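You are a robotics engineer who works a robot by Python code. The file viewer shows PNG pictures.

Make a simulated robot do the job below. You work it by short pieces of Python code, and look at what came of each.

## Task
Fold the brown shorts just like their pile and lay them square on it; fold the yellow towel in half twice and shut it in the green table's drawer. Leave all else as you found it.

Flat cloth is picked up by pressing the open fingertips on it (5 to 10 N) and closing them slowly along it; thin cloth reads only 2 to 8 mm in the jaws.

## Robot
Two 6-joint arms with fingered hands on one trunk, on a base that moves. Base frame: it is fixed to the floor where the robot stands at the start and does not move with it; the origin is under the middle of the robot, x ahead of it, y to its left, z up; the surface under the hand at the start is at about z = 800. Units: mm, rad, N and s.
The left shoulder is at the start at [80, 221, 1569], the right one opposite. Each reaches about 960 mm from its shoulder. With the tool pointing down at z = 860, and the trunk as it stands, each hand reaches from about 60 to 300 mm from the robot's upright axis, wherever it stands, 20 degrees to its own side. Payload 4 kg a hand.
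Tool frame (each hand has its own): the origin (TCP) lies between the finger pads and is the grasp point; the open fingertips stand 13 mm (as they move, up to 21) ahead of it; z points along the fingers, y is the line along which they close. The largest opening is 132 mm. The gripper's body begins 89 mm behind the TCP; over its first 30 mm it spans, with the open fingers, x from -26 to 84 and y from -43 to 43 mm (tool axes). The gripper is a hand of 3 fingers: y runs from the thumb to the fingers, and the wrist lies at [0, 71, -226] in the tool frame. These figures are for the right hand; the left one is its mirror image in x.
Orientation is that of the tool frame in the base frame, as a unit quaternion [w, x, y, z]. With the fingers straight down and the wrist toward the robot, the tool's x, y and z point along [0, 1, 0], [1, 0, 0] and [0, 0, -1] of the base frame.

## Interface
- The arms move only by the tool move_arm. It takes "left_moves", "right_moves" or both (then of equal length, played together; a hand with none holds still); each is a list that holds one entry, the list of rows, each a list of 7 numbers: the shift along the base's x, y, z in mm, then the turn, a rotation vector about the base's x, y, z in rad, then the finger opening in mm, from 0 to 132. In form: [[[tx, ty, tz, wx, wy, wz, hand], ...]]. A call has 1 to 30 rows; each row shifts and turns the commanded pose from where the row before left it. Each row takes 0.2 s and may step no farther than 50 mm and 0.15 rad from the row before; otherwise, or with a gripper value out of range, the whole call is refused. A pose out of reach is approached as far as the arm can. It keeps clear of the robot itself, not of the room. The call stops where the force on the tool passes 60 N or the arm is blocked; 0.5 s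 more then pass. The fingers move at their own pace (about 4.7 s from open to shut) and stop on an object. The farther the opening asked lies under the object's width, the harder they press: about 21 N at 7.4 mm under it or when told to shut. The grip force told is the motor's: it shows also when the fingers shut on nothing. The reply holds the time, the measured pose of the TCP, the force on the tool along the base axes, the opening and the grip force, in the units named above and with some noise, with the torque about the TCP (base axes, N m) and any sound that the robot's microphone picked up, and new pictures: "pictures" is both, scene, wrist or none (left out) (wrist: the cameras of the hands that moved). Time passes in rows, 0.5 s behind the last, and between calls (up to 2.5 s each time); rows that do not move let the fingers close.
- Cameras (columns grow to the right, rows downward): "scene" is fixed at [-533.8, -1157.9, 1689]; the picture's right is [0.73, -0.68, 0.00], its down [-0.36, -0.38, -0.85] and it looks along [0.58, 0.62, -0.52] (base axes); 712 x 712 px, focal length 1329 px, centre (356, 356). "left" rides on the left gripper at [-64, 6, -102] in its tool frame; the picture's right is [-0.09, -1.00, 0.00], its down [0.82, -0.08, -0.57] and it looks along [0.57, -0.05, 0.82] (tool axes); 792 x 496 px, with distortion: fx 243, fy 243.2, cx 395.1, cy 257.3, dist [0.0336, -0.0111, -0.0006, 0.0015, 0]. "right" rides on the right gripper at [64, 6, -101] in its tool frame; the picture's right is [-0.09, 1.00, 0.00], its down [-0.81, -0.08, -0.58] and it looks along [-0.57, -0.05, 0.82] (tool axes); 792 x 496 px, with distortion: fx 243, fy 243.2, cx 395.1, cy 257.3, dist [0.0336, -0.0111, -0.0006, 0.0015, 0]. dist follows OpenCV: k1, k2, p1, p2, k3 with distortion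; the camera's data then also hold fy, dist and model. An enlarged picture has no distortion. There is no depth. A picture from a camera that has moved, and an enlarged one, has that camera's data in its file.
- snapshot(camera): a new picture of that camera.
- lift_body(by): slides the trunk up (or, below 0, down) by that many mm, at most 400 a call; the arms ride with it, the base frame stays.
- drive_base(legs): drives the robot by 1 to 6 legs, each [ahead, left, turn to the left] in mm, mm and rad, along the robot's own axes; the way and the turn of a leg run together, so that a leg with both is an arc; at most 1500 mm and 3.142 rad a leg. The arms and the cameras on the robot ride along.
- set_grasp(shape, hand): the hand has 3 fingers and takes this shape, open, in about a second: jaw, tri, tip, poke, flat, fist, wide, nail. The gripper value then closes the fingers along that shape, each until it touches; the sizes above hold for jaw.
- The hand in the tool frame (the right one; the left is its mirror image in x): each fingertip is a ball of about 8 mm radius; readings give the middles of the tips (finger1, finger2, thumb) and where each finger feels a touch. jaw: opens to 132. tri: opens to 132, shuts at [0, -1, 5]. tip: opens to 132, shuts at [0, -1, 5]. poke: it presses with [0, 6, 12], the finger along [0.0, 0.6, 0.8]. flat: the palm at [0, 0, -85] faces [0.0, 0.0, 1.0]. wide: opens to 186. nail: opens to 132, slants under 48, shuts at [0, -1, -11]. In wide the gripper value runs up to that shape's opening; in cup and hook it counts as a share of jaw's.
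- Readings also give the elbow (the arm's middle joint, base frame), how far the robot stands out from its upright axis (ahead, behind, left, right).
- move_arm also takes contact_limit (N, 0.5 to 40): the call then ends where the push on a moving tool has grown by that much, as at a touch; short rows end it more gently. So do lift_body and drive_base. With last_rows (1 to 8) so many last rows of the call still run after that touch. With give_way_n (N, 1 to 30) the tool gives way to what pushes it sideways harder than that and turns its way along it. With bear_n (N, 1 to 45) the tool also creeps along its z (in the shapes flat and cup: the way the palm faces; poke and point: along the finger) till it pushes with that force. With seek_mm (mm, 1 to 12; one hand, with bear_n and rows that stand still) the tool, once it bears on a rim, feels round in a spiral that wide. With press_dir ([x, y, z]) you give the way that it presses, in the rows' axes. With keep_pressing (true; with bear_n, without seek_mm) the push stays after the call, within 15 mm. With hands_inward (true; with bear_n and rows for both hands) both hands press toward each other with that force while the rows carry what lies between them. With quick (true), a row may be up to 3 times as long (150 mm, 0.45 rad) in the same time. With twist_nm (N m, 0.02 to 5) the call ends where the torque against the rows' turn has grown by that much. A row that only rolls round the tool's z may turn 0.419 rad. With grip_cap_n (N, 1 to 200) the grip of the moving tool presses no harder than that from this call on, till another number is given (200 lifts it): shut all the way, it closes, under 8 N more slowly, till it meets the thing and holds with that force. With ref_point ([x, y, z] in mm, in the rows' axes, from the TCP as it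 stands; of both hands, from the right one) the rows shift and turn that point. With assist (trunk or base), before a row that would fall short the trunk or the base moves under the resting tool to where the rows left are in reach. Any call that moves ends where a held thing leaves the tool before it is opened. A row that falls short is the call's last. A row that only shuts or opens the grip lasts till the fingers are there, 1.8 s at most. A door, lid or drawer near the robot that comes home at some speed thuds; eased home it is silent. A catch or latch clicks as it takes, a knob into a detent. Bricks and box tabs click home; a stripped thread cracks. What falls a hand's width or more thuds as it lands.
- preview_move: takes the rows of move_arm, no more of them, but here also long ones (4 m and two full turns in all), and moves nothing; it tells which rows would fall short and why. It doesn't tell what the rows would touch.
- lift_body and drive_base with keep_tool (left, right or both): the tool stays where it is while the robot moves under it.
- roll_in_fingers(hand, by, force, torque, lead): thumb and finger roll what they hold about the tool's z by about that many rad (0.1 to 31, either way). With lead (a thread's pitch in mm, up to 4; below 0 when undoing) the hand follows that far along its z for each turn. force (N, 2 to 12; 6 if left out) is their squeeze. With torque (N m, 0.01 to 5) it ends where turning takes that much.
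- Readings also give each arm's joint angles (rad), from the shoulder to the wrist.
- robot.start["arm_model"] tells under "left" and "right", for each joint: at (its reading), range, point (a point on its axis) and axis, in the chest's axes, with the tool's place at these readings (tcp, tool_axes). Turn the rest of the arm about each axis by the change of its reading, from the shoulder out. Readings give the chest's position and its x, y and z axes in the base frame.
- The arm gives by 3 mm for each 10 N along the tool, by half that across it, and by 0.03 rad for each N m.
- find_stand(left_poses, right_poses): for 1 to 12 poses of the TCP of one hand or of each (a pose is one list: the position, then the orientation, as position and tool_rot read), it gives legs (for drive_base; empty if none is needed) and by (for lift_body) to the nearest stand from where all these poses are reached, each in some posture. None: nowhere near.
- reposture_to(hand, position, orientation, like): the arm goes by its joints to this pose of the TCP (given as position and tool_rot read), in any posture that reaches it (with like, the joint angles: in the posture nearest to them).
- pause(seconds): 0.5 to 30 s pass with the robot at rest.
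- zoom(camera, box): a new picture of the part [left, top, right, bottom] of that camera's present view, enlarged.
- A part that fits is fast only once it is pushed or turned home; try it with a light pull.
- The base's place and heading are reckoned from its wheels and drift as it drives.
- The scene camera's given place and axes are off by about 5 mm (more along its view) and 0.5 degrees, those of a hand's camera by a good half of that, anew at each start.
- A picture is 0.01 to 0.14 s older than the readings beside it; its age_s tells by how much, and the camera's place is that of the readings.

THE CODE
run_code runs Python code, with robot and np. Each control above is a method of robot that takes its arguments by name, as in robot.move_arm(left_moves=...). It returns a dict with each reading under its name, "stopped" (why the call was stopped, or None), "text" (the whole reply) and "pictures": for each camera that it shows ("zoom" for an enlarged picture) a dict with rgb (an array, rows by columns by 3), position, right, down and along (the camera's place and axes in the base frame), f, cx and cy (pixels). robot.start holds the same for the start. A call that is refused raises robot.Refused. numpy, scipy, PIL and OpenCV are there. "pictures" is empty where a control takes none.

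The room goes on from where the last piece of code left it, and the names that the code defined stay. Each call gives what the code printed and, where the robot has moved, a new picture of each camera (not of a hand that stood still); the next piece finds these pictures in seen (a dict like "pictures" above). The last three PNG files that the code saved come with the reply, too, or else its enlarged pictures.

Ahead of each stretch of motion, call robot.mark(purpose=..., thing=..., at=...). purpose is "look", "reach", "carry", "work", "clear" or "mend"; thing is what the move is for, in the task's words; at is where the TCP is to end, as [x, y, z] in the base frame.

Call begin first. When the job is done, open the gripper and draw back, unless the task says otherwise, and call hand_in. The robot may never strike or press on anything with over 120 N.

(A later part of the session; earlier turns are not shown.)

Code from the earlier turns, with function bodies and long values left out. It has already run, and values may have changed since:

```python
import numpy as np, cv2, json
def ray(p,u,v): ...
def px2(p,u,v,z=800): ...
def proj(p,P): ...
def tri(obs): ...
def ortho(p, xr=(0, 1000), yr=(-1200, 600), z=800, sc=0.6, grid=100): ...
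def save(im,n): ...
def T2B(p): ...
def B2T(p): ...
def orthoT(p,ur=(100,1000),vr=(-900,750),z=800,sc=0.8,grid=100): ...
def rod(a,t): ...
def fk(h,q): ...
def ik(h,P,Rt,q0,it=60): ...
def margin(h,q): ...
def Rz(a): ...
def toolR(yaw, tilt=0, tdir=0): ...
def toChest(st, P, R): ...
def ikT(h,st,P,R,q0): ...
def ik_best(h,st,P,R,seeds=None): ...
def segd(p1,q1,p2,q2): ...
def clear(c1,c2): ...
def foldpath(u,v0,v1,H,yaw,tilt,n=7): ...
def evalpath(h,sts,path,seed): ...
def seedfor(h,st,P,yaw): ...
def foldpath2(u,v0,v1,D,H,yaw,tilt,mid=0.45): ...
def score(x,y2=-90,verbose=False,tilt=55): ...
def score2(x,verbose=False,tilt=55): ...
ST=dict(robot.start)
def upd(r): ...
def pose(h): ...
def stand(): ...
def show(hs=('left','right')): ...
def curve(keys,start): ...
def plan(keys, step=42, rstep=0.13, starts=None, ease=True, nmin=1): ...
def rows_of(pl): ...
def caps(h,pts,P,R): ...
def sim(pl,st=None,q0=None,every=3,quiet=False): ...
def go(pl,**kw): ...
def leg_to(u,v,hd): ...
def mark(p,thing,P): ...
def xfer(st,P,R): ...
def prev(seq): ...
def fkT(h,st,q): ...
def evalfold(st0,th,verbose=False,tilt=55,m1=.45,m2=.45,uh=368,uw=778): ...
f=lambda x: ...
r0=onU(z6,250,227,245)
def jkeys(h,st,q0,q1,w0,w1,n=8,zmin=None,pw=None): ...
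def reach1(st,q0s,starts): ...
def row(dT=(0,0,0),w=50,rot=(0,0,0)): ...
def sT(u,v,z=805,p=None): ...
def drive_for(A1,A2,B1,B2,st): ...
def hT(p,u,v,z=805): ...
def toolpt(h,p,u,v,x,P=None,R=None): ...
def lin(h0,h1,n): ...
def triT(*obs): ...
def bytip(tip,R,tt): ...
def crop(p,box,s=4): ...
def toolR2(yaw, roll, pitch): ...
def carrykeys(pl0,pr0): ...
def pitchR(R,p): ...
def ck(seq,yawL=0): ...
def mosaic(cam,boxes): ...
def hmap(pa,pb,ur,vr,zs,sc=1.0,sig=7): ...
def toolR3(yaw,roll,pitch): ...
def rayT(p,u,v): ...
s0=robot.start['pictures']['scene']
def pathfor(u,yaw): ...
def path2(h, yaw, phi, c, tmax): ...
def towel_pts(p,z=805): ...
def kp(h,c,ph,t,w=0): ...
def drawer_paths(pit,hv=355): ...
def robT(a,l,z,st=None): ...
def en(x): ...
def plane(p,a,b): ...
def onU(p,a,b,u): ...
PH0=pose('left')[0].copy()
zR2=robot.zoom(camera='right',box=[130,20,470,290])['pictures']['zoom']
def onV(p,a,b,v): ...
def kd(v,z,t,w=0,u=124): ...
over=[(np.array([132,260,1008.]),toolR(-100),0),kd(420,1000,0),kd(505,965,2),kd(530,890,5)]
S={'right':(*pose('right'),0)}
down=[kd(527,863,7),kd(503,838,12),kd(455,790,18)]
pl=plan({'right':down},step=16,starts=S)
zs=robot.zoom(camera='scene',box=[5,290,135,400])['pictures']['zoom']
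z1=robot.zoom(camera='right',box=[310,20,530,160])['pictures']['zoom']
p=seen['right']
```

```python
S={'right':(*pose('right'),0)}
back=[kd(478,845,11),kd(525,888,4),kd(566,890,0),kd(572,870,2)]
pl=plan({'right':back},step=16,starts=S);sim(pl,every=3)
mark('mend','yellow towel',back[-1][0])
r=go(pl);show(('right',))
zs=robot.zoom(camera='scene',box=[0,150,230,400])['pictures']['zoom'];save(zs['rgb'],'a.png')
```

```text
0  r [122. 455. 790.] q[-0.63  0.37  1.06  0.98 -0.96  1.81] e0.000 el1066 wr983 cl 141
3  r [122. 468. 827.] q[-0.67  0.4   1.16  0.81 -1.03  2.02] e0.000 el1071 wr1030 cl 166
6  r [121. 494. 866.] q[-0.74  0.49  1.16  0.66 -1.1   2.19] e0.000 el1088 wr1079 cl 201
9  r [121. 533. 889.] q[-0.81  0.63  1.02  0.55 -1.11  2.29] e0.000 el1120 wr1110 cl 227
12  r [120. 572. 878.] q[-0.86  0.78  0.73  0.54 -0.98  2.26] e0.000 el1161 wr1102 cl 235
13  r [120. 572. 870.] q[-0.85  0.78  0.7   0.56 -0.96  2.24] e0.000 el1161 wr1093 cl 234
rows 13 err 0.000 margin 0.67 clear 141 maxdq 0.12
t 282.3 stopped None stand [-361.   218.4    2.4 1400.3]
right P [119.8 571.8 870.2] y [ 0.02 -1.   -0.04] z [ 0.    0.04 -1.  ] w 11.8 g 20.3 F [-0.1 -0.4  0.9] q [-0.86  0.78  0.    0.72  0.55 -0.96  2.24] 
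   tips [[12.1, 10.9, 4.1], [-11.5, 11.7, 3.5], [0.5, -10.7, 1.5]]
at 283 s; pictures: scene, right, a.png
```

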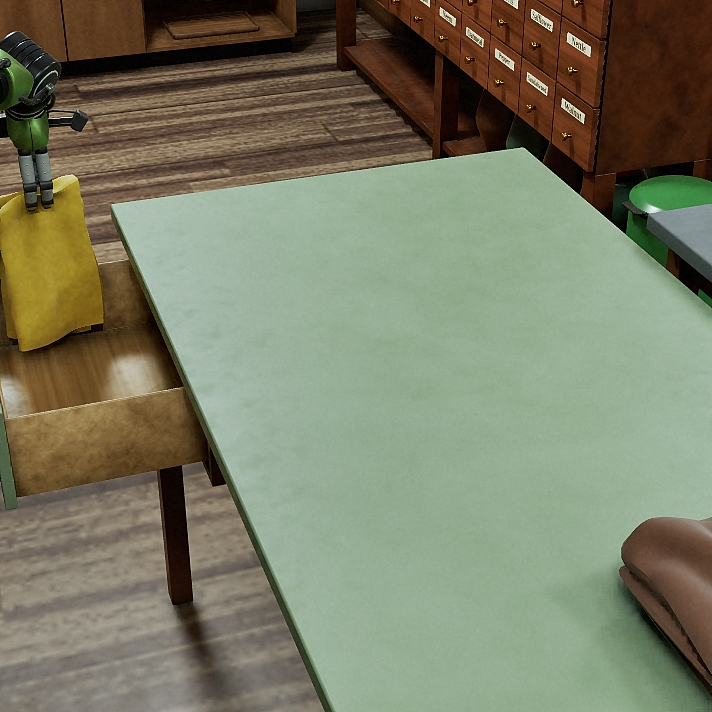

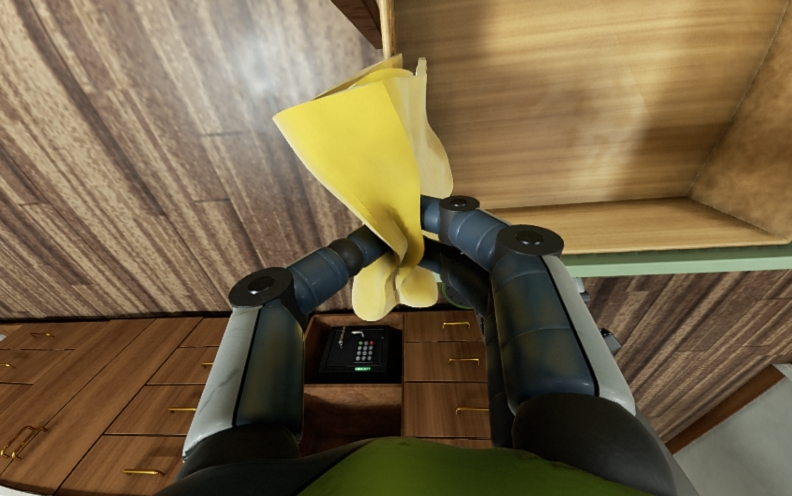

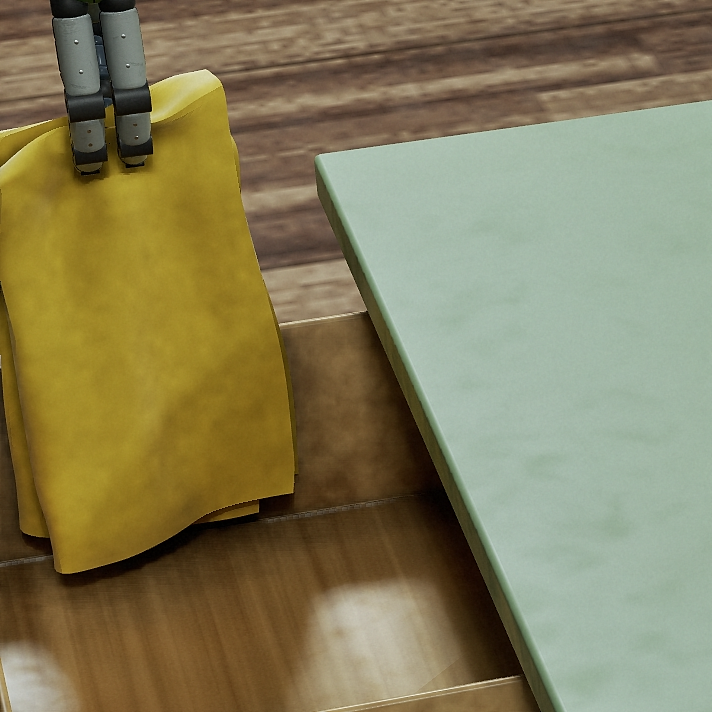

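```python
p=seen['right']
z1=robot.zoom(camera='right',box=[370,40,490,220])['pictures']['zoom'];save(z1['rgb'],'b.png')
def triS(a,b):
    # scene ray shifted by its known offset
    o1=B2T(zs['position'])+[11,14,0];d1=B2T(ray(zs,*a));o2=B2T(p['position']);d2=B2T(ray(p,*b))
    t=np.linalg.lstsq(np.stack([d1,-d2],1),o2-o1,rcond=None)[0];return (o2+d2*t[1]).round(),np.linalg.norm(o1+d1*t[0]-o2-d2*t[1]).round(1)
print('open corner',triS((294,492),(422,59)))
for b in[(452,180),(450,195),(440,140)]:print('spine end',b,triS((62,573),b),triS((130,558),b))
print('floor corner check',hT(p,689,197,629),(onV(zs,350,507,559)+[11,14,0]))
```

```text
open corner (array([202., 548., 655.]), np.float64(0.0))
spine end (452, 180) (array([ 78., 509., 649.]), np.float64(5.5)) (array([ 83., 511., 663.]), np.float64(27.4))
spine end (450, 195) (array([ 61., 511., 656.]), np.float64(13.3)) (array([ 67., 514., 672.]), np.float64(45.3))
spine end (440, 140) (array([124., 524., 631.]), np.float64(50.7)) (array([125., 525., 640.]), np.float64(15.8))
floor corner check [ 26.91 184.05] [234.6 573.  625.7]
at 283 s; pictures: b.png
```

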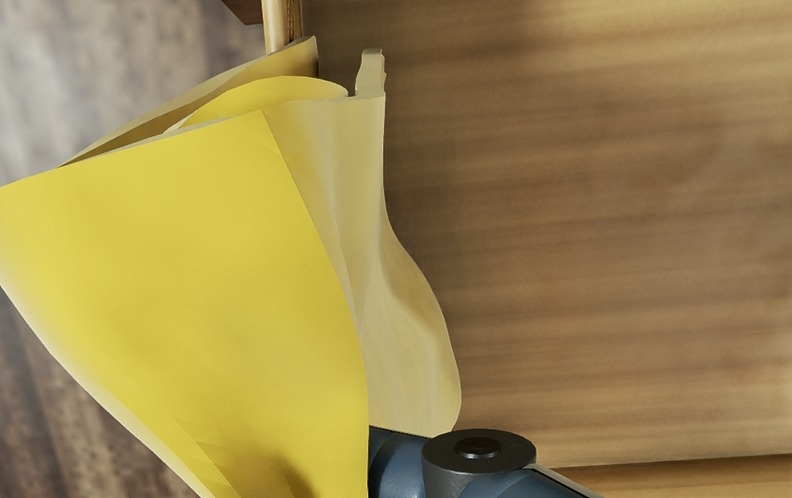

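```python
S={'right':(*pose('right'),0)}
down=[kd(568,851,3),kd(535,845,6),kd(490,841,10),kd(455,833,13),kd(415,805,15)]
pl=plan({'right':down},step=15,starts=S);sim(pl,quiet=True)
mark('carry','yellow towel',kd(292,664,20)[0])
r=go(pl);show(('right',))
zs=robot.zoom(camera='scene',box=[0,220,200,420])['pictures']['zoom'];save(zs['rgb'],'a.png')
z1=robot.zoom(camera='right',box=[250,20,530,220])['pictures']['zoom'];save(z1['rgb'],'b.png')
```

```text
rows 14 err 0.000 margin 0.63 clear 141 maxdq 0.11
t 286.1 stopped None stand [-361.1  218.4    2.4 1400.3]
right P [122.6 414.5 805.1] y [ 0.02 -0.97 -0.26] z [-0.    0.26 -0.97] w 11.5 g 19.9 F [-0.1  0.2  1.3] q [-0.59  0.3   0.    1.24  0.88 -1.07  1.92] 
   tips [[12.2, 10.3, 4.0], [-12.1, 10.9, 4.5], [0.1, -10.0, 1.9]]
at 287 s; pictures: scene, right, a.png, b.png
```

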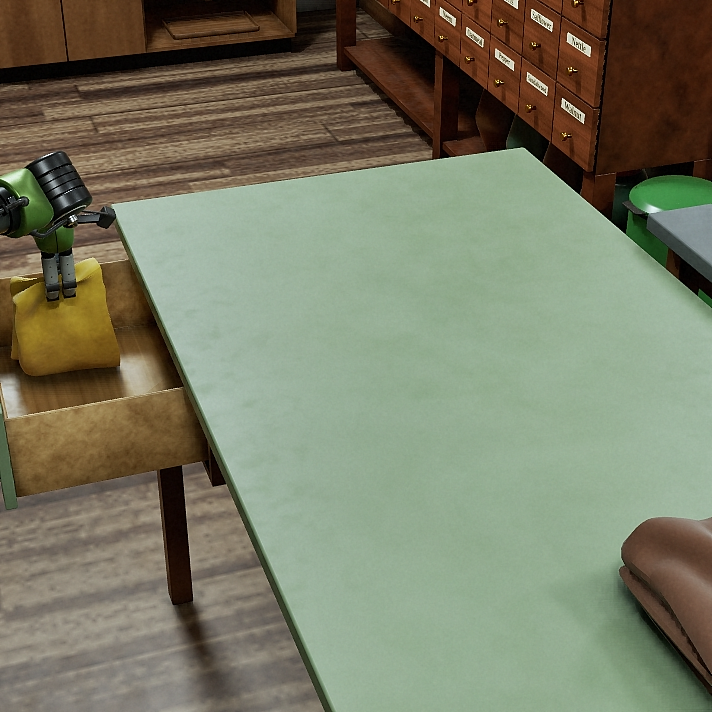

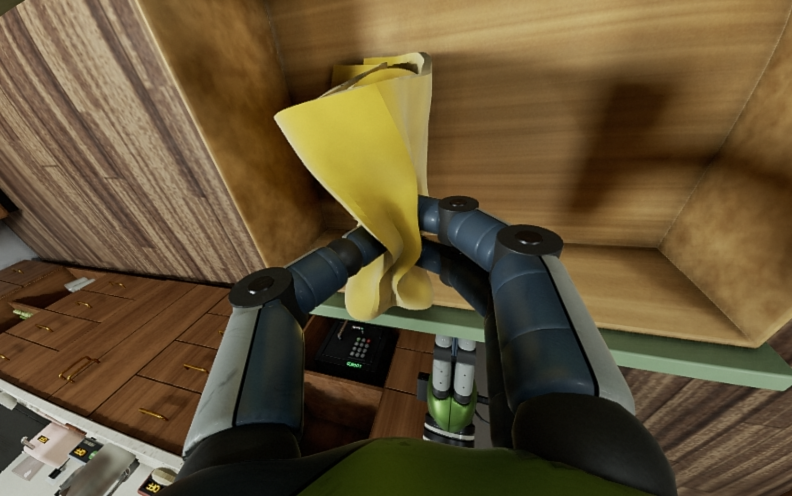

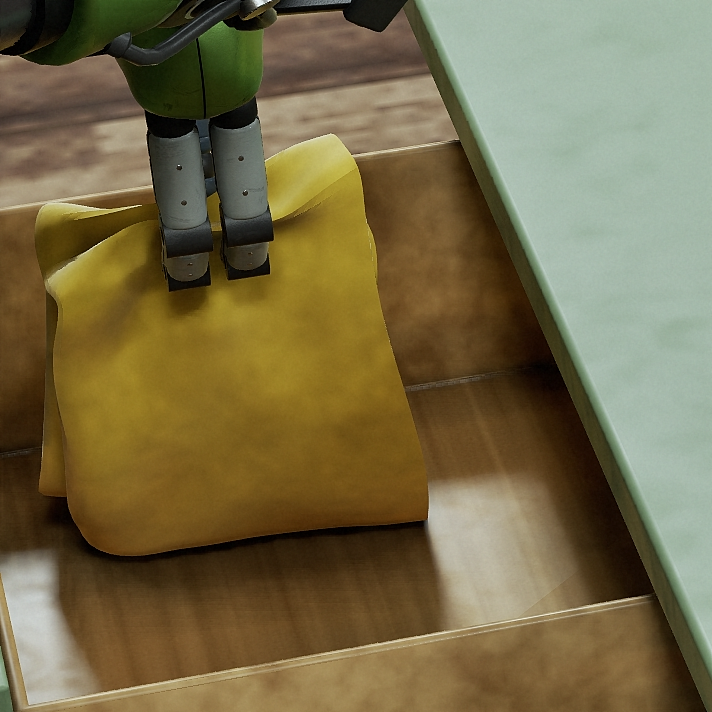

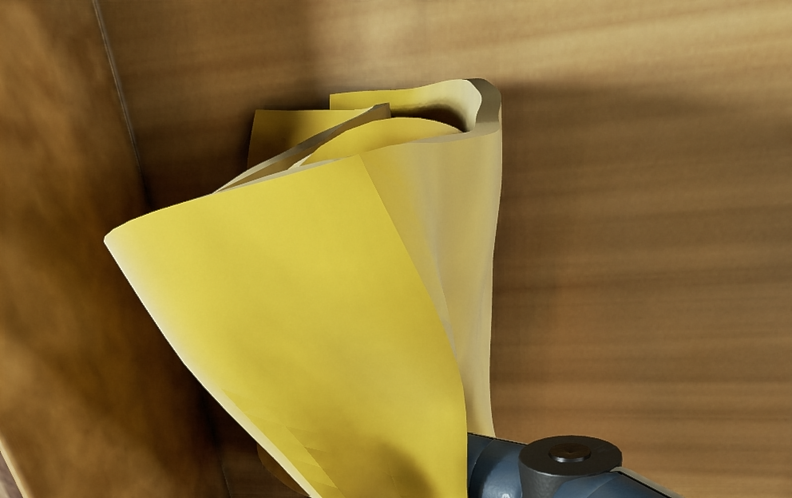

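```python
p=seen['right'];print(hT(p,333,66,645),hT(p,365,58,636))
S={'right':(*pose('right'),0)}
down=[kd(388,792,16),kd(352,750,17),kd(315,703,18),kd(287,668,18)]
pl=plan({'right':down},step=15,starts=S);sim(pl,every=4)
r=go(pl,contact_limit=None) if 0 else go(pl);show(('right',))
zs=robot.zoom(camera='scene',box=[0,260,220,480])['pictures']['zoom'];save(zs['rgb'],'a.png')
```

```text
[202.45 510.2 ] [206.04 482.31]
0  r [123. 414. 805.] q[-0.58  0.3   1.24  0.88 -1.07  1.92] e0.000 el1054 wr1005 cl 140
4  r [124. 373. 777.] q[-0.5   0.25  1.22  0.96 -1.09  1.78] e0.000 el1046 wr973 cl 125
8  r [125. 337. 731.] q[-0.42  0.23  1.09  1.05 -1.07  1.59] e0.000 el1045 wr925 cl 116
12  r [126. 301. 685.] q[-0.34  0.26  0.91  1.14 -1.07  1.38] e0.000 el1048 wr878 cl 125
14  r [126. 287. 668.] q[-0.31  0.28  0.82  1.17 -1.06  1.3 ] e0.000 el1051 wr861 cl 133
rows 14 err 0.000 margin 0.78 clear 116 maxdq 0.06
t 290.6 stopped None stand [-361.1  218.4    2.4 1400.3]
right P [126.4 287.7 668. ] y [ 0.02 -0.95 -0.31] z [-0.01  0.31 -0.95] w 11.5 g 20.0 F [-0.2 -0.1  1.2] q [-0.32  0.28  0.    0.82  1.16 -1.06  1.31] 
   tips [[12.2, 10.3, 4.0], [-12.1, 10.9, 4.5], [0.1, -10.0, 1.9]]
at 291 s; pictures: scene, right, a.png
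```

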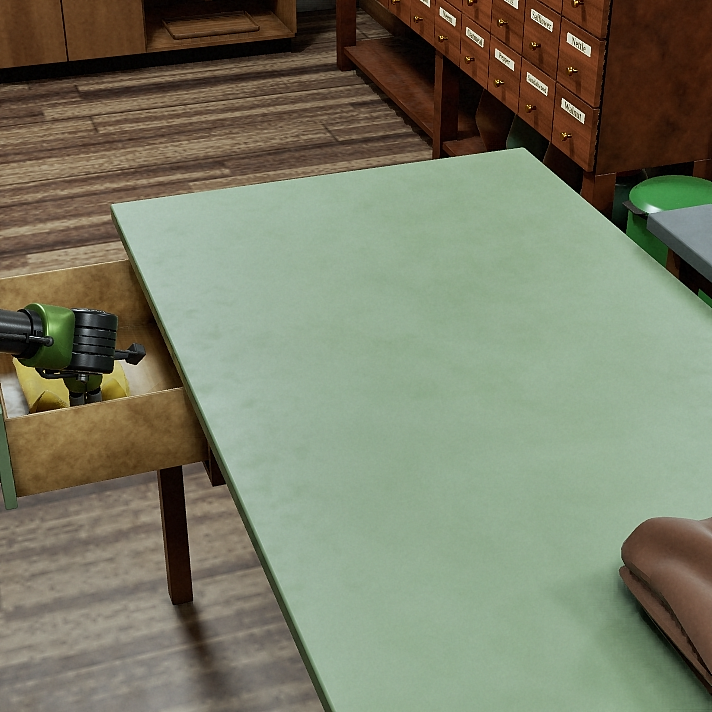

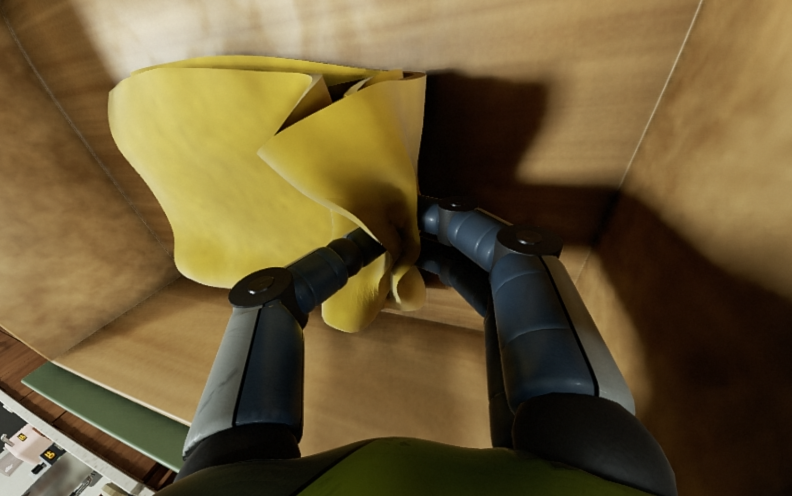

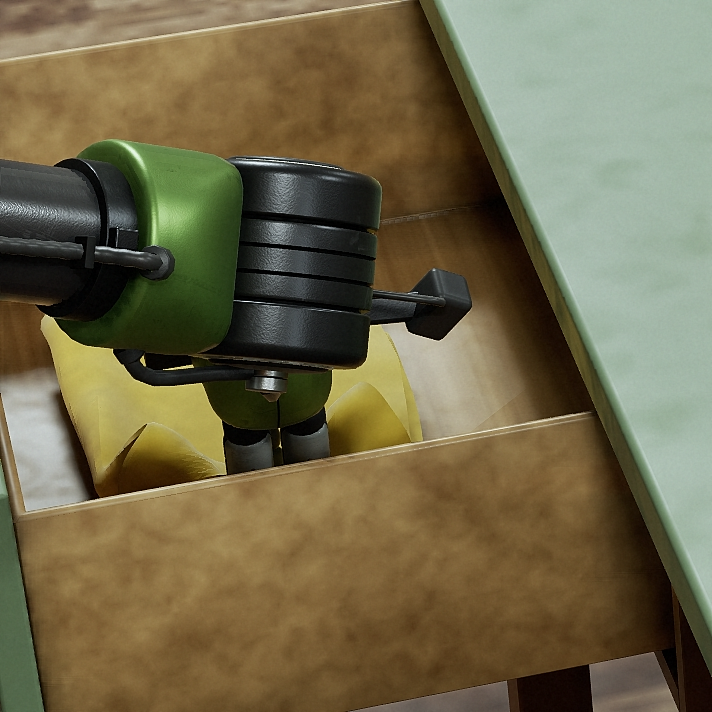

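```python
mark('clear','yellow towel',kd(262,800,5)[0])
pl=plan({'right':[kd(280,667,15,25),kd(273,668,11,38)]},step=3,rstep=.03,starts={'right':(*pose('right'),12)});sim(pl,quiet=True)
r=go(pl,contact_limit=10);show(('right',))
zs=robot.zoom(camera='scene',box=[0,260,220,480])['pictures']['zoom'];save(zs['rgb'],'a.png')
```

```text
rows 6 err 0.000 margin 0.77 clear 134 maxdq 0.04
t 292.2 stopped None stand [-361.1  218.4    2.4 1400.3]
right P [127.  272.8 667.2] y [ 0.02 -0.98 -0.2 ] z [-0.01  0.2  -0.98] w 37.0 g 0.1 F [ 0.2 -0.1  0.8] q [-0.34  0.26  0.    0.9   1.01 -1.05  1.43] 
   tips [[12.6, 26.6, 5.7], [-12.2, 26.9, 5.2], [0.7, -27.8, 4.0]]
at 292 s; pictures: scene, right, a.png
```

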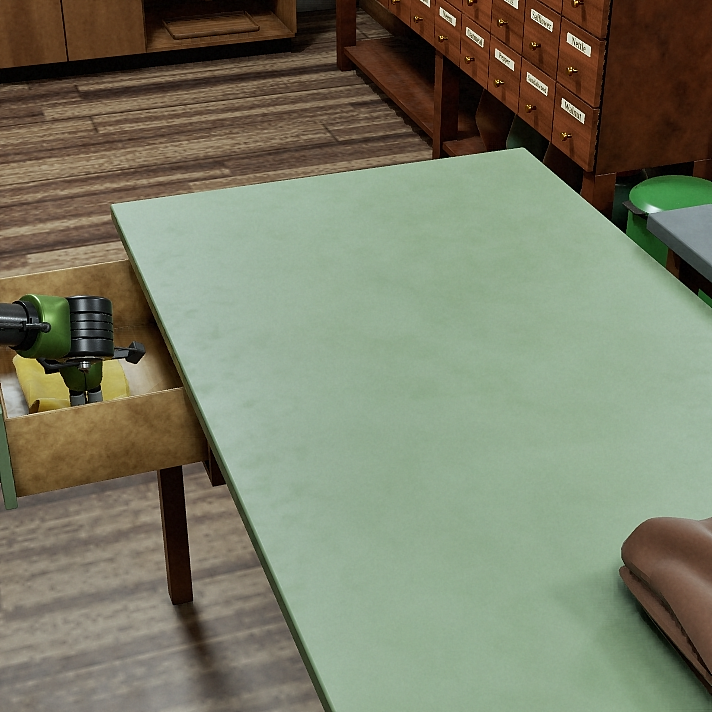

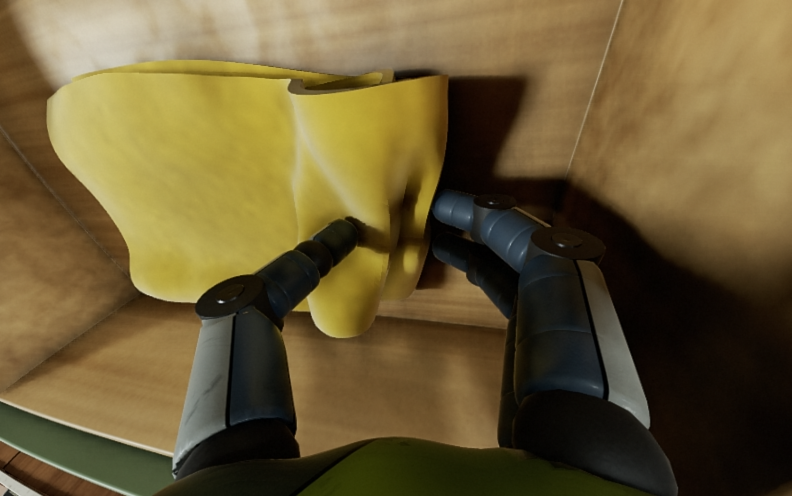

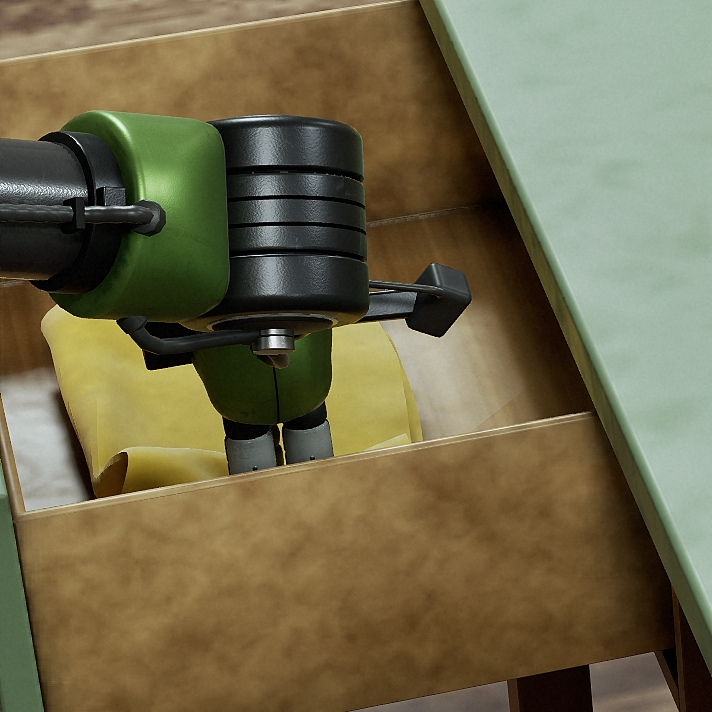

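```python
def kth(v,z,t,w):
    R=toolR(-88.7,t,-88.7);tt_=np.array([0,-(w/2+9),4.]);return (np.array([127,v,z],float)-R@tt_,R,w)
P,R=pose('right');print('thumb',(P+R@np.array(ST['right_fingertips'][2])).round(1))
ks=[kth(292,668,0,35),kth(276,668,-12,30),kth(256,669,-20,24)]
pl=plan({'right':ks},step=7,rstep=.06);sim(pl,every=3)
for P,R,w in pl['right'][::3]+pl['right'][-1:]:
    pts=[(0,w/2+8+8,5),(0,w/2+44,-47),(0,45,-89),(0,48,-119)];print([(P+R@np.array(x,float))[1:].round() for x in pts])
mark('work','yellow towel',ks[-1][0])
r=go(pl,contact_limit=10);show(('right',))
```

```text
thumb [127.  300.9 668.8]
0  r [127. 273. 667.] q[-0.33  0.26  0.89  1.01 -1.05  1.43] e0.000 el1049 wr874 cl 141
3  r [128. 268. 670.] q[-0.38  0.26  0.94  0.83 -1.04  1.59] e0.000 el1048 wr891 cl 140
6  r [128. 260. 675.] q[-0.44  0.28  0.97  0.62 -1.05  1.77] e0.000 el1051 wr906 cl 135
9  r [127. 247. 678.] q[-0.49  0.31  0.96  0.43 -1.08  1.91] e0.000 el1055 wr915 cl 132
11  r [127. 238. 680.] q[-0.51  0.32  0.94  0.34 -1.1   1.97] e0.000 el1057 wr916 cl 132
rows 11 err 0.000 margin 0.85 clear 132 maxdq 0.07
[array([240., 655.]), array([202., 701.]), array([211., 745.]), array([202., 774.])]
[array([235., 663.]), array([204., 714.]), array([218., 757.]), array([213., 786.])]
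[array([227., 673.]), array([205., 728.]), array([225., 768.]), array([225., 798.])]
[array([217., 681.]), array([204., 739.]), array([227., 776.]), array([232., 806.])]
[array([210., 685.]), array([201., 743.]), array([226., 779.]), array([233., 808.])]
t 295.1 stopped None stand [-361.1  218.4    2.4 1400.3]
right P [127.1 238.2 680.3] y [ 0.02 -0.94  0.35] z [ 0.01 -0.35 -0.94] w 24.6 g 0.1 F [-0.9  0.3  0.3] q [-0.52  0.32  0.    0.95  0.33 -1.1   1.98] 
   tips [[11.9, 20.0, 5.6], [-11.6, 20.3, 4.9], [0.9, -19.8, 4.0]]
at 295 s; pictures: scene, right
```

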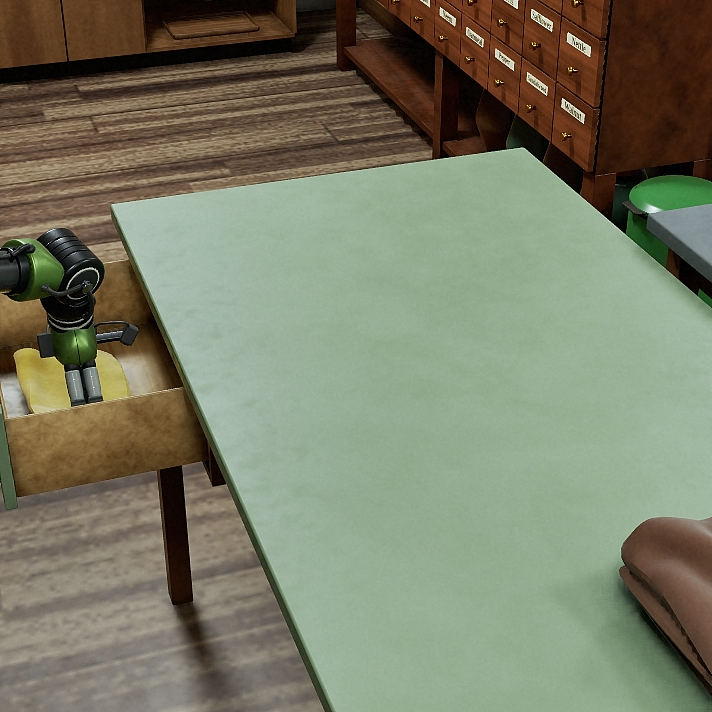

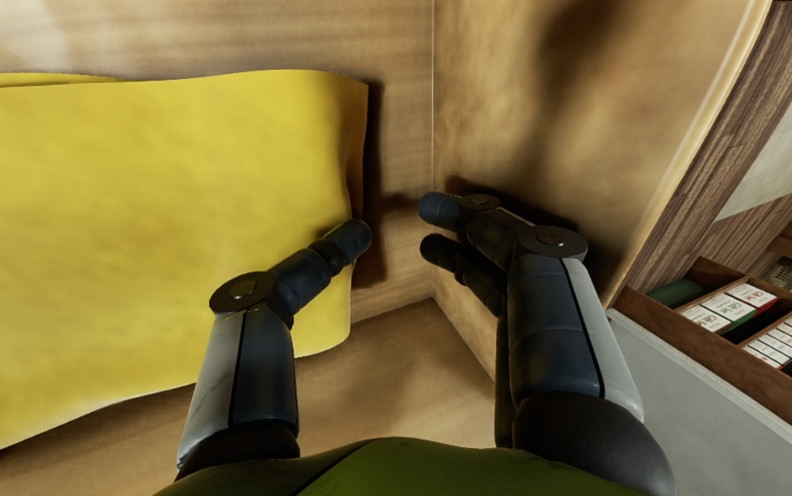

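```python
P,R=pose('right')
ks=[(P+[0,2,35],R,24),(np.array([122,240,800.]),toolR(-88.7,-14,-88.7),30),(np.array([110,225,900.]),toolR(-88.7,-6,-88.7),40)]
pl=plan({'right':ks},step=26,rstep=.08);sim(pl,quiet=True)
mark('clear','yellow towel',ks[-1][0])
r=go(pl);show(('right',))
zs=robot.zoom(camera='scene',box=[0,290,170,440])['pictures']['zoom'];save(zs['rgb'],'a.png')
z1=robot.zoom(camera='right',box=[170,10,490,250])['pictures']['zoom'];save(z1['rgb'],'b.png')
sr=robot.snapshot(camera='right')['pictures']['right'];save(orthoT(sr,(0,260),(160,600),650,2,50),'c.png')
```

```text
rows 10 err 0.000 margin 0.32 clear 130 maxdq 0.12
t 297.6 stopped None stand [-361.1  218.4    2.4 1400.3]
right P [110.4 224.5 900.3] y [ 0.02 -0.99  0.1 ] z [ 0.   -0.1  -0.99] w 38.1 g 0.1 F [-0.4  0.4  0.3] q [-0.39  0.14  0.    1.83  0.55 -1.68  2.12] 
   tips [[12.3, 29.0, 5.4], [-12.0, 28.2, 4.7], [-0.9, -29.2, 3.0]]
at 298 s; pictures: scene, right, a.png, b.png, c.png
```

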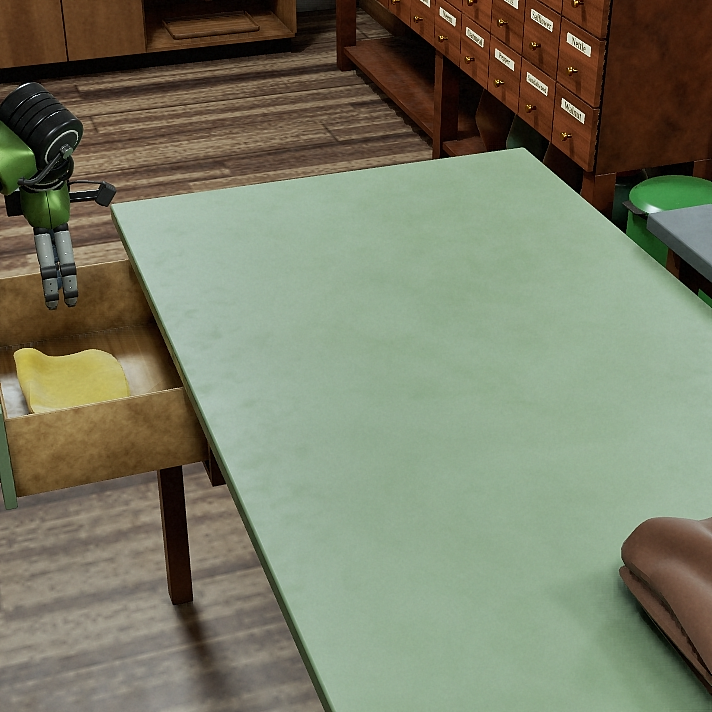

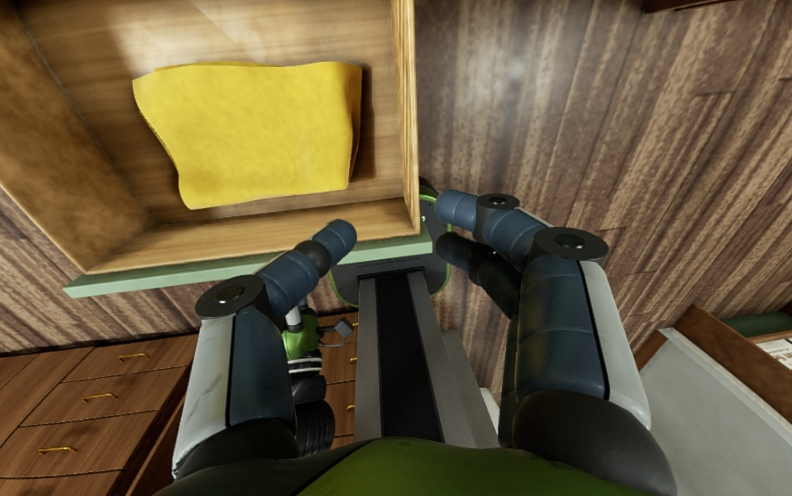

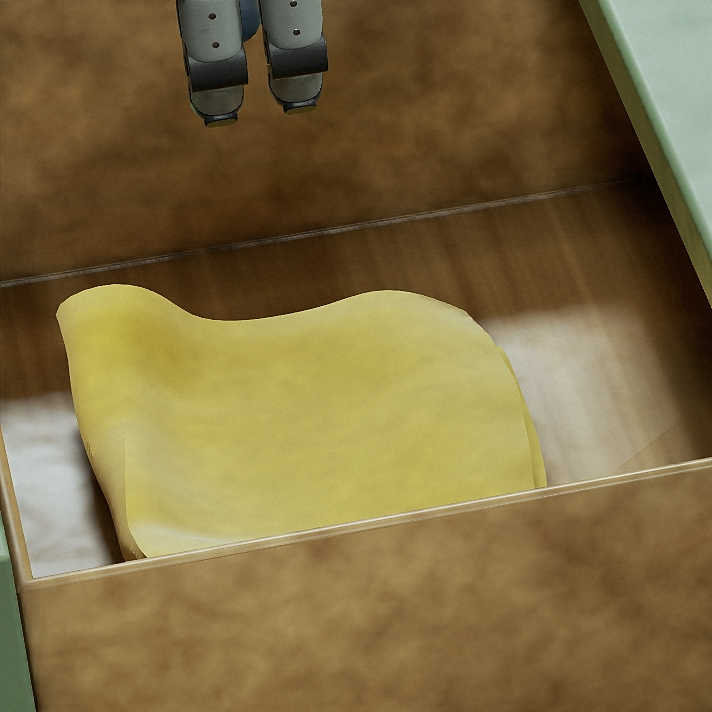

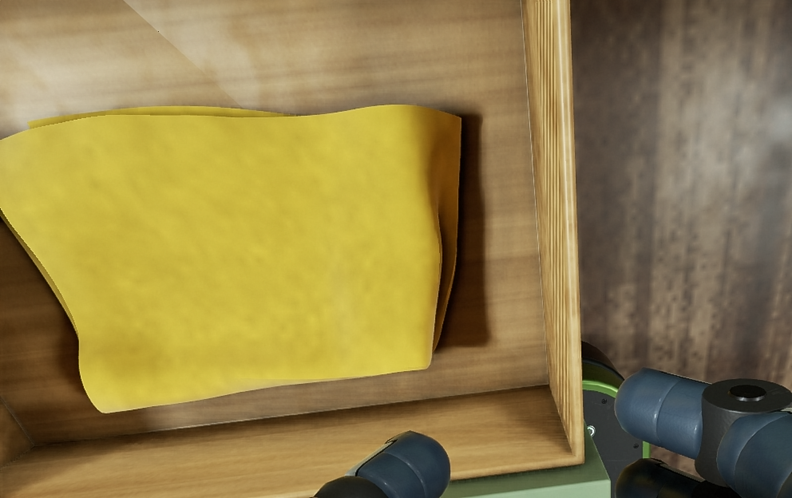

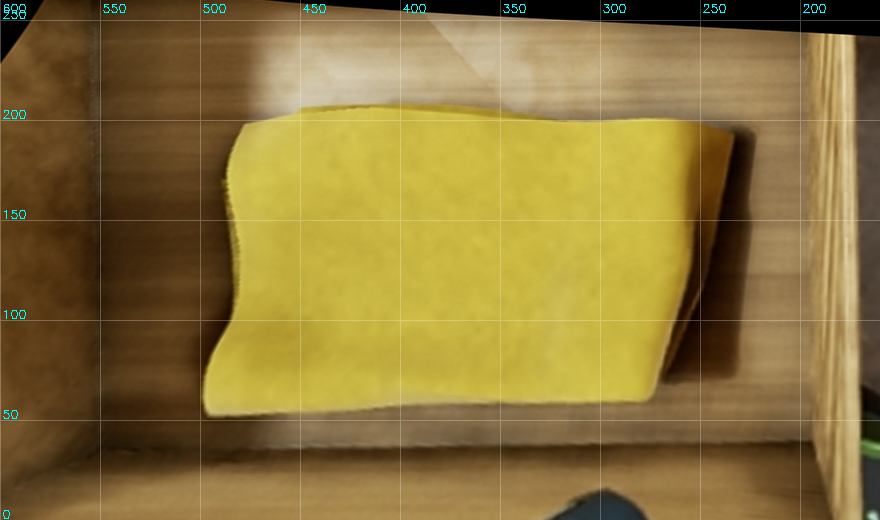

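```python
class _:pass
pA=r0 if 0 else None
# the camera of the picture before the rise, rebuilt from that pose
Pq,Rq=np.array([127.1,238.2,680.3]),toolR(-88.7,-20.3,-88.7)
Pn_,Rn_=pose('right');p=seen['right']
def moved(p,P0,R0,P1,R1):
    q=dict(p);M=R1@R0.T
    q['position']=T2B(P1+M@(B2T(p['position'])-P0))
    for k in('right','down','along'):q[k]=T2B(M@B2T(p[k]))
    return q
pq=moved(p,Pn_,Rn_,Pq,Rq)
print('fold spine corner',triT((pq,347,338),(p,346,188)))
print('fold open corner',triT((pq,367,83),(p,361,66)))
print('floor corner',triT((pq,433,297),(p,402,197)))
o1=B2T(zs['position'])+[11,14,0];d1=B2T(ray(zs,58,312));o2=B2T(p['position']);d2=B2T(ray(p,190,209))
t=np.linalg.lstsq(np.stack([d1,-d2],1),o2-o1,rcond=None)[0];print('end spine corner',(o2+d2*t[1]).round(),np.linalg.norm(o1+d1*t[0]-o2-d2*t[1]))
```

```text
fold spine corner (array([ 69.1, 272.8, 676.1]), array([0.5, 0.5]))
fold open corner (array([194. , 233.5, 640.2]), array([1.1, 1.1]))
floor corner (array([ 32.6, 193.1, 633.4]), array([0.7, 0.7]))
end spine corner [ 58. 485. 664.] 3.102945035284299
at 298 s; pictures: none, as the robot has not moved
```

```python
PL,RL=pose('left');d=(PH0-PL);d[2]=0;L=np.linalg.norm(d);ax=d/L;print(L,np.degrees(np.arctan2(ax[1],ax[0])))
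sim(plan({'left':[(PL+ax*(L+20),RL,0)]},step=40),quiet=True)
mark('work',"green table's drawer",PL+ax*(L+19))
ds=np.array([3,6,9,12,16,20,23,24,24,24,22,19,15,11,8,5.]);ds*=(L-3)/ds.sum()
r=upd(robot.move_arm(left_moves=[[row(ax*x,0) for x in ds]],give_way_n=6));show(('left',))
r=upd(robot.move_arm(left_moves=[[row(ax*2,0)]*18],contact_limit=10));show(('left',));print(r['text'][-600:])
```

```text
244.5582343737377 1.1106383366633712
rows 8 err 0.000 margin 0.60 clear 91 maxdq 0.20
t 301.2 stopped None stand [-361.1  218.4    2.4 1400.4]
left P [218.5 382.7 702.9] y [0.37 0.01 0.93] z [ 0.93  0.02 -0.37] w 0.0 g 20.7 F [-6.7  1.3  2. ] q [-0.24 -0.02  0.    1.18 -0.17 -0.68  0.33] 
   tips [[-12.8, -0.9, 2.9], [12.4, 0.9, 2.7], [0.4, -3.0, 2.6]]
t 305.1 stopped stopped in row 17 (left hand): the force on the tool changed by as much as was asked; the commanded pose now lies on the row's line, as far along as the tool got stand [-360.8  218.4    2.4 1400.3]
left P [243.  382.9 702.3] y [0.37 0.01 0.93] z [ 0.93  0.02 -0.37] w 0.0 g 20.9 F [-8.1  0.4  1.9] q [-0.22  0.05  0.    1.09 -0.15 -0.67  0.3 ] 
   tips [[-12.8, -0.9, 2.9], [12.0, -0.2, 2.2], [-0.8, -2.7, 1.3]]
.0]]
right_joint angles: [-0.391, 0.141, 0.0, 1.829, 0.545, -1.684, 2.122]
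right_elbow: [-158.0, 113.0, 1035.0]
left joints allow a turn about the tool's z of: [1.92, -2.094]
trunk travel left (down, up): [-653.0, 187.0]
robot x, y, heading: [-239.0, 347.5, -0.382]
stands out: [620.0, 290.0, 310.0, 310.0]
chest position: [-236.8, 346.6, 1400.3]
chest axes: [[0.9271, -0.3749, -0.0019], [0.3749, 0.9271, -0.0002], [0.0019, -0.0005, 1.0]]
stopped in row 17 (left hand): the force on the tool changed by as much as was asked; the commanded pose now lies on the row's line, as far along as the tool got
at 305 s; pictures: scene, left
```

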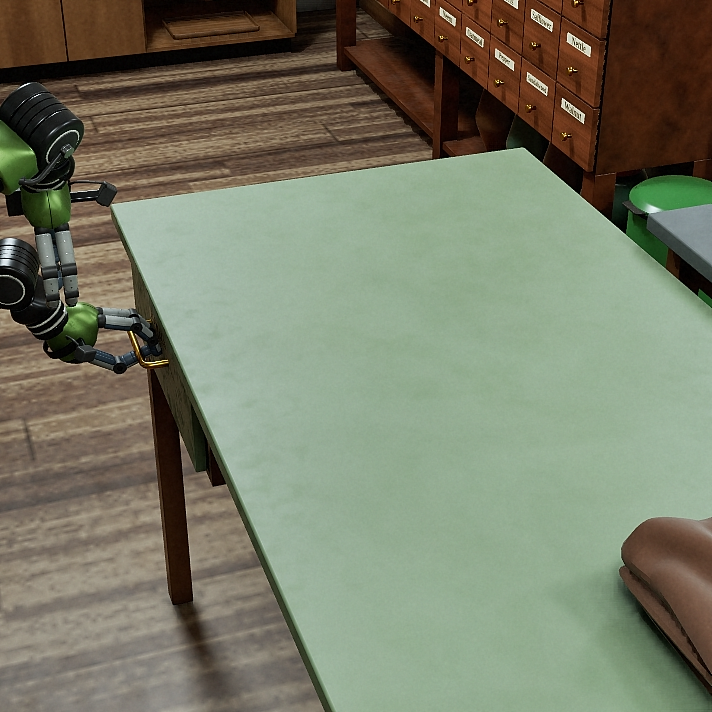

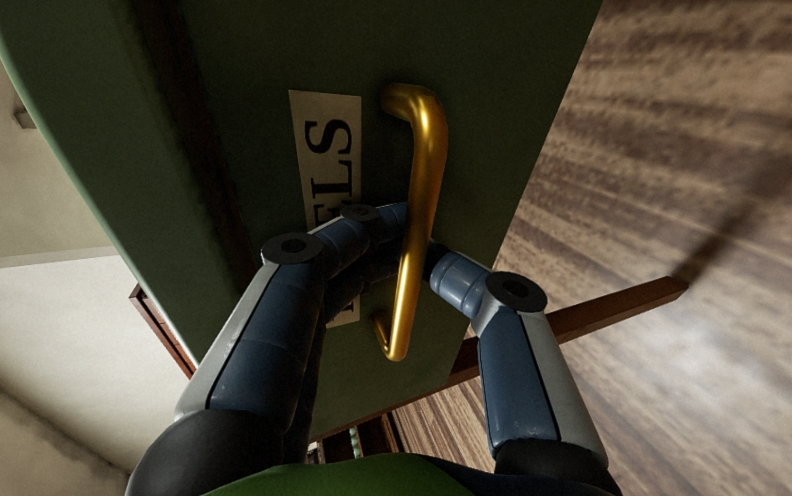

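```python
PL,RL=pose('left');PR,RR=pose('right')
mark('clear',"green table's drawer",np.array([60,385,830.]))
rows=[row(-ax*d+[0,0,0.2],w) for d,w in[(3,8),(2.5,14),(2.5,20),(2.5,26),(2.5,32),(2,38),(1.5,41),(0.5,41),(0,41)]]
r=upd(robot.move_arm(left_moves=[rows]));show(('left',))
PL,RL=pose('left')
if ST['left_width']>36:
    keys={'left':[(PL-RL[:,2]*45,RL,41),(PL-RL[:,2]*110+[0,0,15],RL,50),(np.array([50,395,850.]),toolR(1.3,60,181.3),60)],
          'right':[(PR+[-8,-12,4],RR,42),(PR+[-25,-55,10],toolR(-88.7,-3,-88.7),50),(np.array([50,90,915.]),pitchR(toolR(-88.7),15),60)]}
    pl=plan(keys,step=24);sim(pl,quiet=True)
    r=go(pl);show()
a=robot.snapshot(camera='scene')['pictures']['scene']['rgb']
save(np.hstack([cv2.resize(x[290:500,110:250],None,fx=3.4,fy=3.4,interpolation=cv2.INTER_CUBIC) for x in(s0['rgb'],a)]),'a.png')
```

```text
t 307.5 stopped None stand [-361.   218.4    2.4 1400.3]
left P [226.8 382.6 705. ] y [0.37 0.01 0.93] z [ 0.93  0.02 -0.37] w 41.3 g 0.1 F [-4.9  1.1  2.3] q [-0.23  0.    0.    1.16 -0.16 -0.69  0.31] 
   tips [[-12.1, 28.2, 4.8], [12.2, 30.9, 5.7], [0.6, -29.0, 3.8]]
rows 11 err 0.000 margin 0.25 clear 97 maxdq 0.10
t 310.3 stopped None stand [-361.1  218.4    2.4 1400.3]
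left P [ 49.5 394.8 850. ] y [0.5  0.01 0.87] z [ 0.87  0.02 -0.5 ] w 59.4 g 0.0 F [-4.1  1.1  1.9] q [-0.32 -0.53  0.    2.11 -0.11 -1.25  0.31] 
   tips [[-12.0, 37.4, 5.4], [11.7, 36.7, 5.4], [0.3, -37.9, 4.4]]
right P [ 49.5  89.7 914.9] y [ 0.03 -1.   -0.01] z [ 0.26  0.01 -0.97] w 58.9 g 0.0 F [-0.2 -0.4  0.5] q [-0.02 -0.27  0.    2.26  0.7  -1.67  1.7 ] 
   tips [[11.8, 37.6, 5.2], [-11.6, 38.9, 5.6], [-0.3, -38.9, 3.7]]
at 310 s; pictures: scene, right, left, a.png
```

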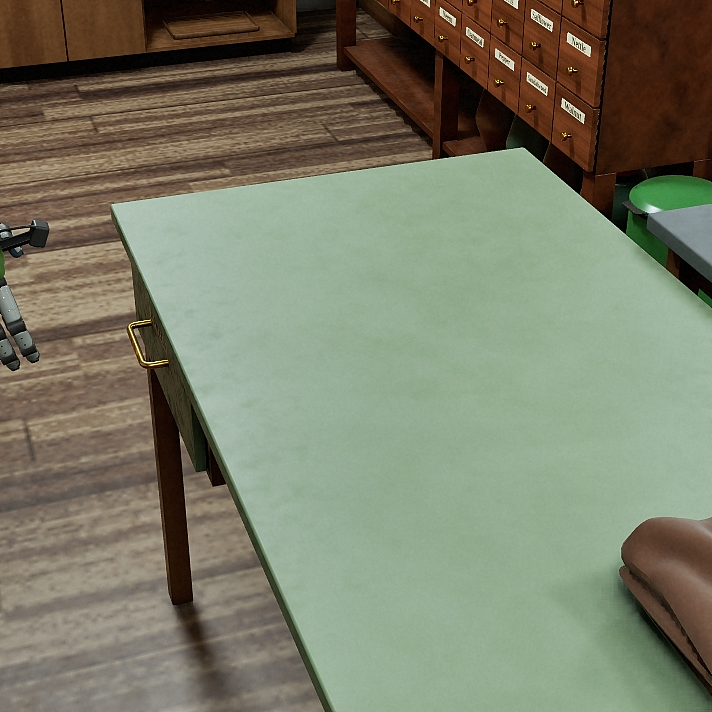

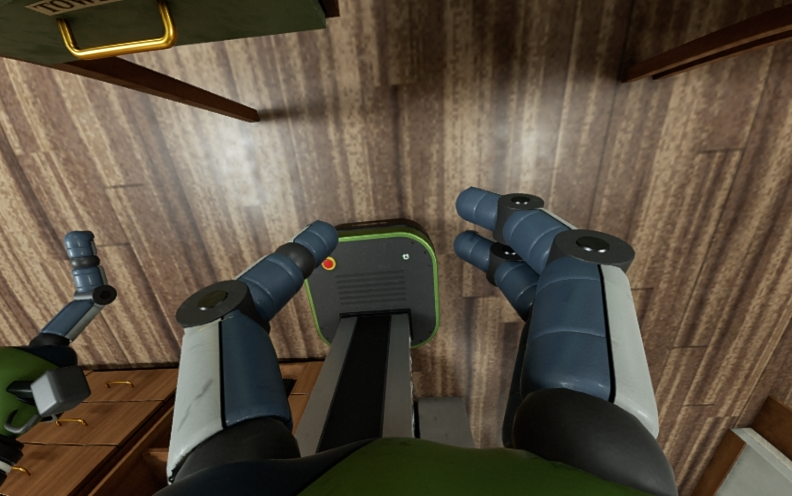

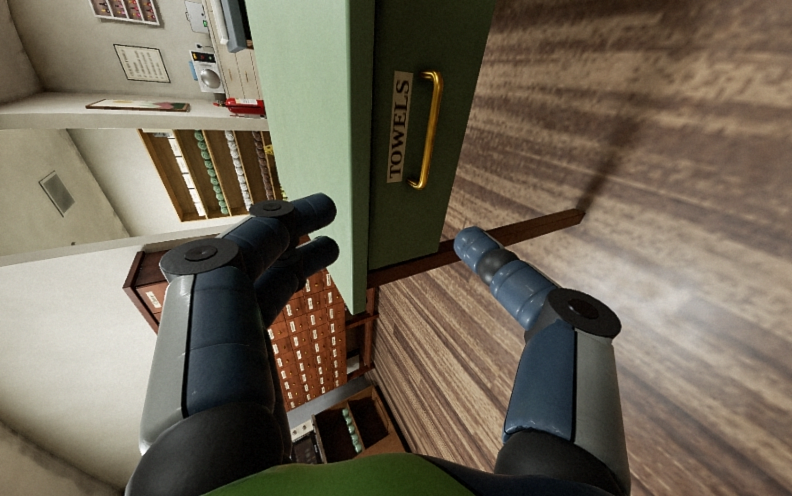

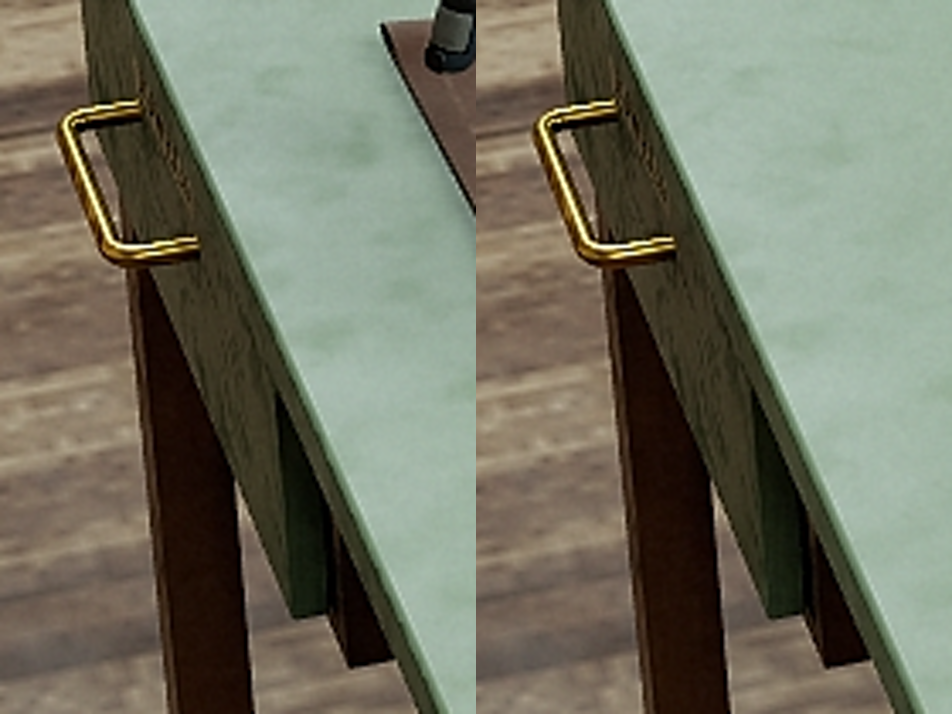

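Request:
hand_in()

```text
Handed in.
```

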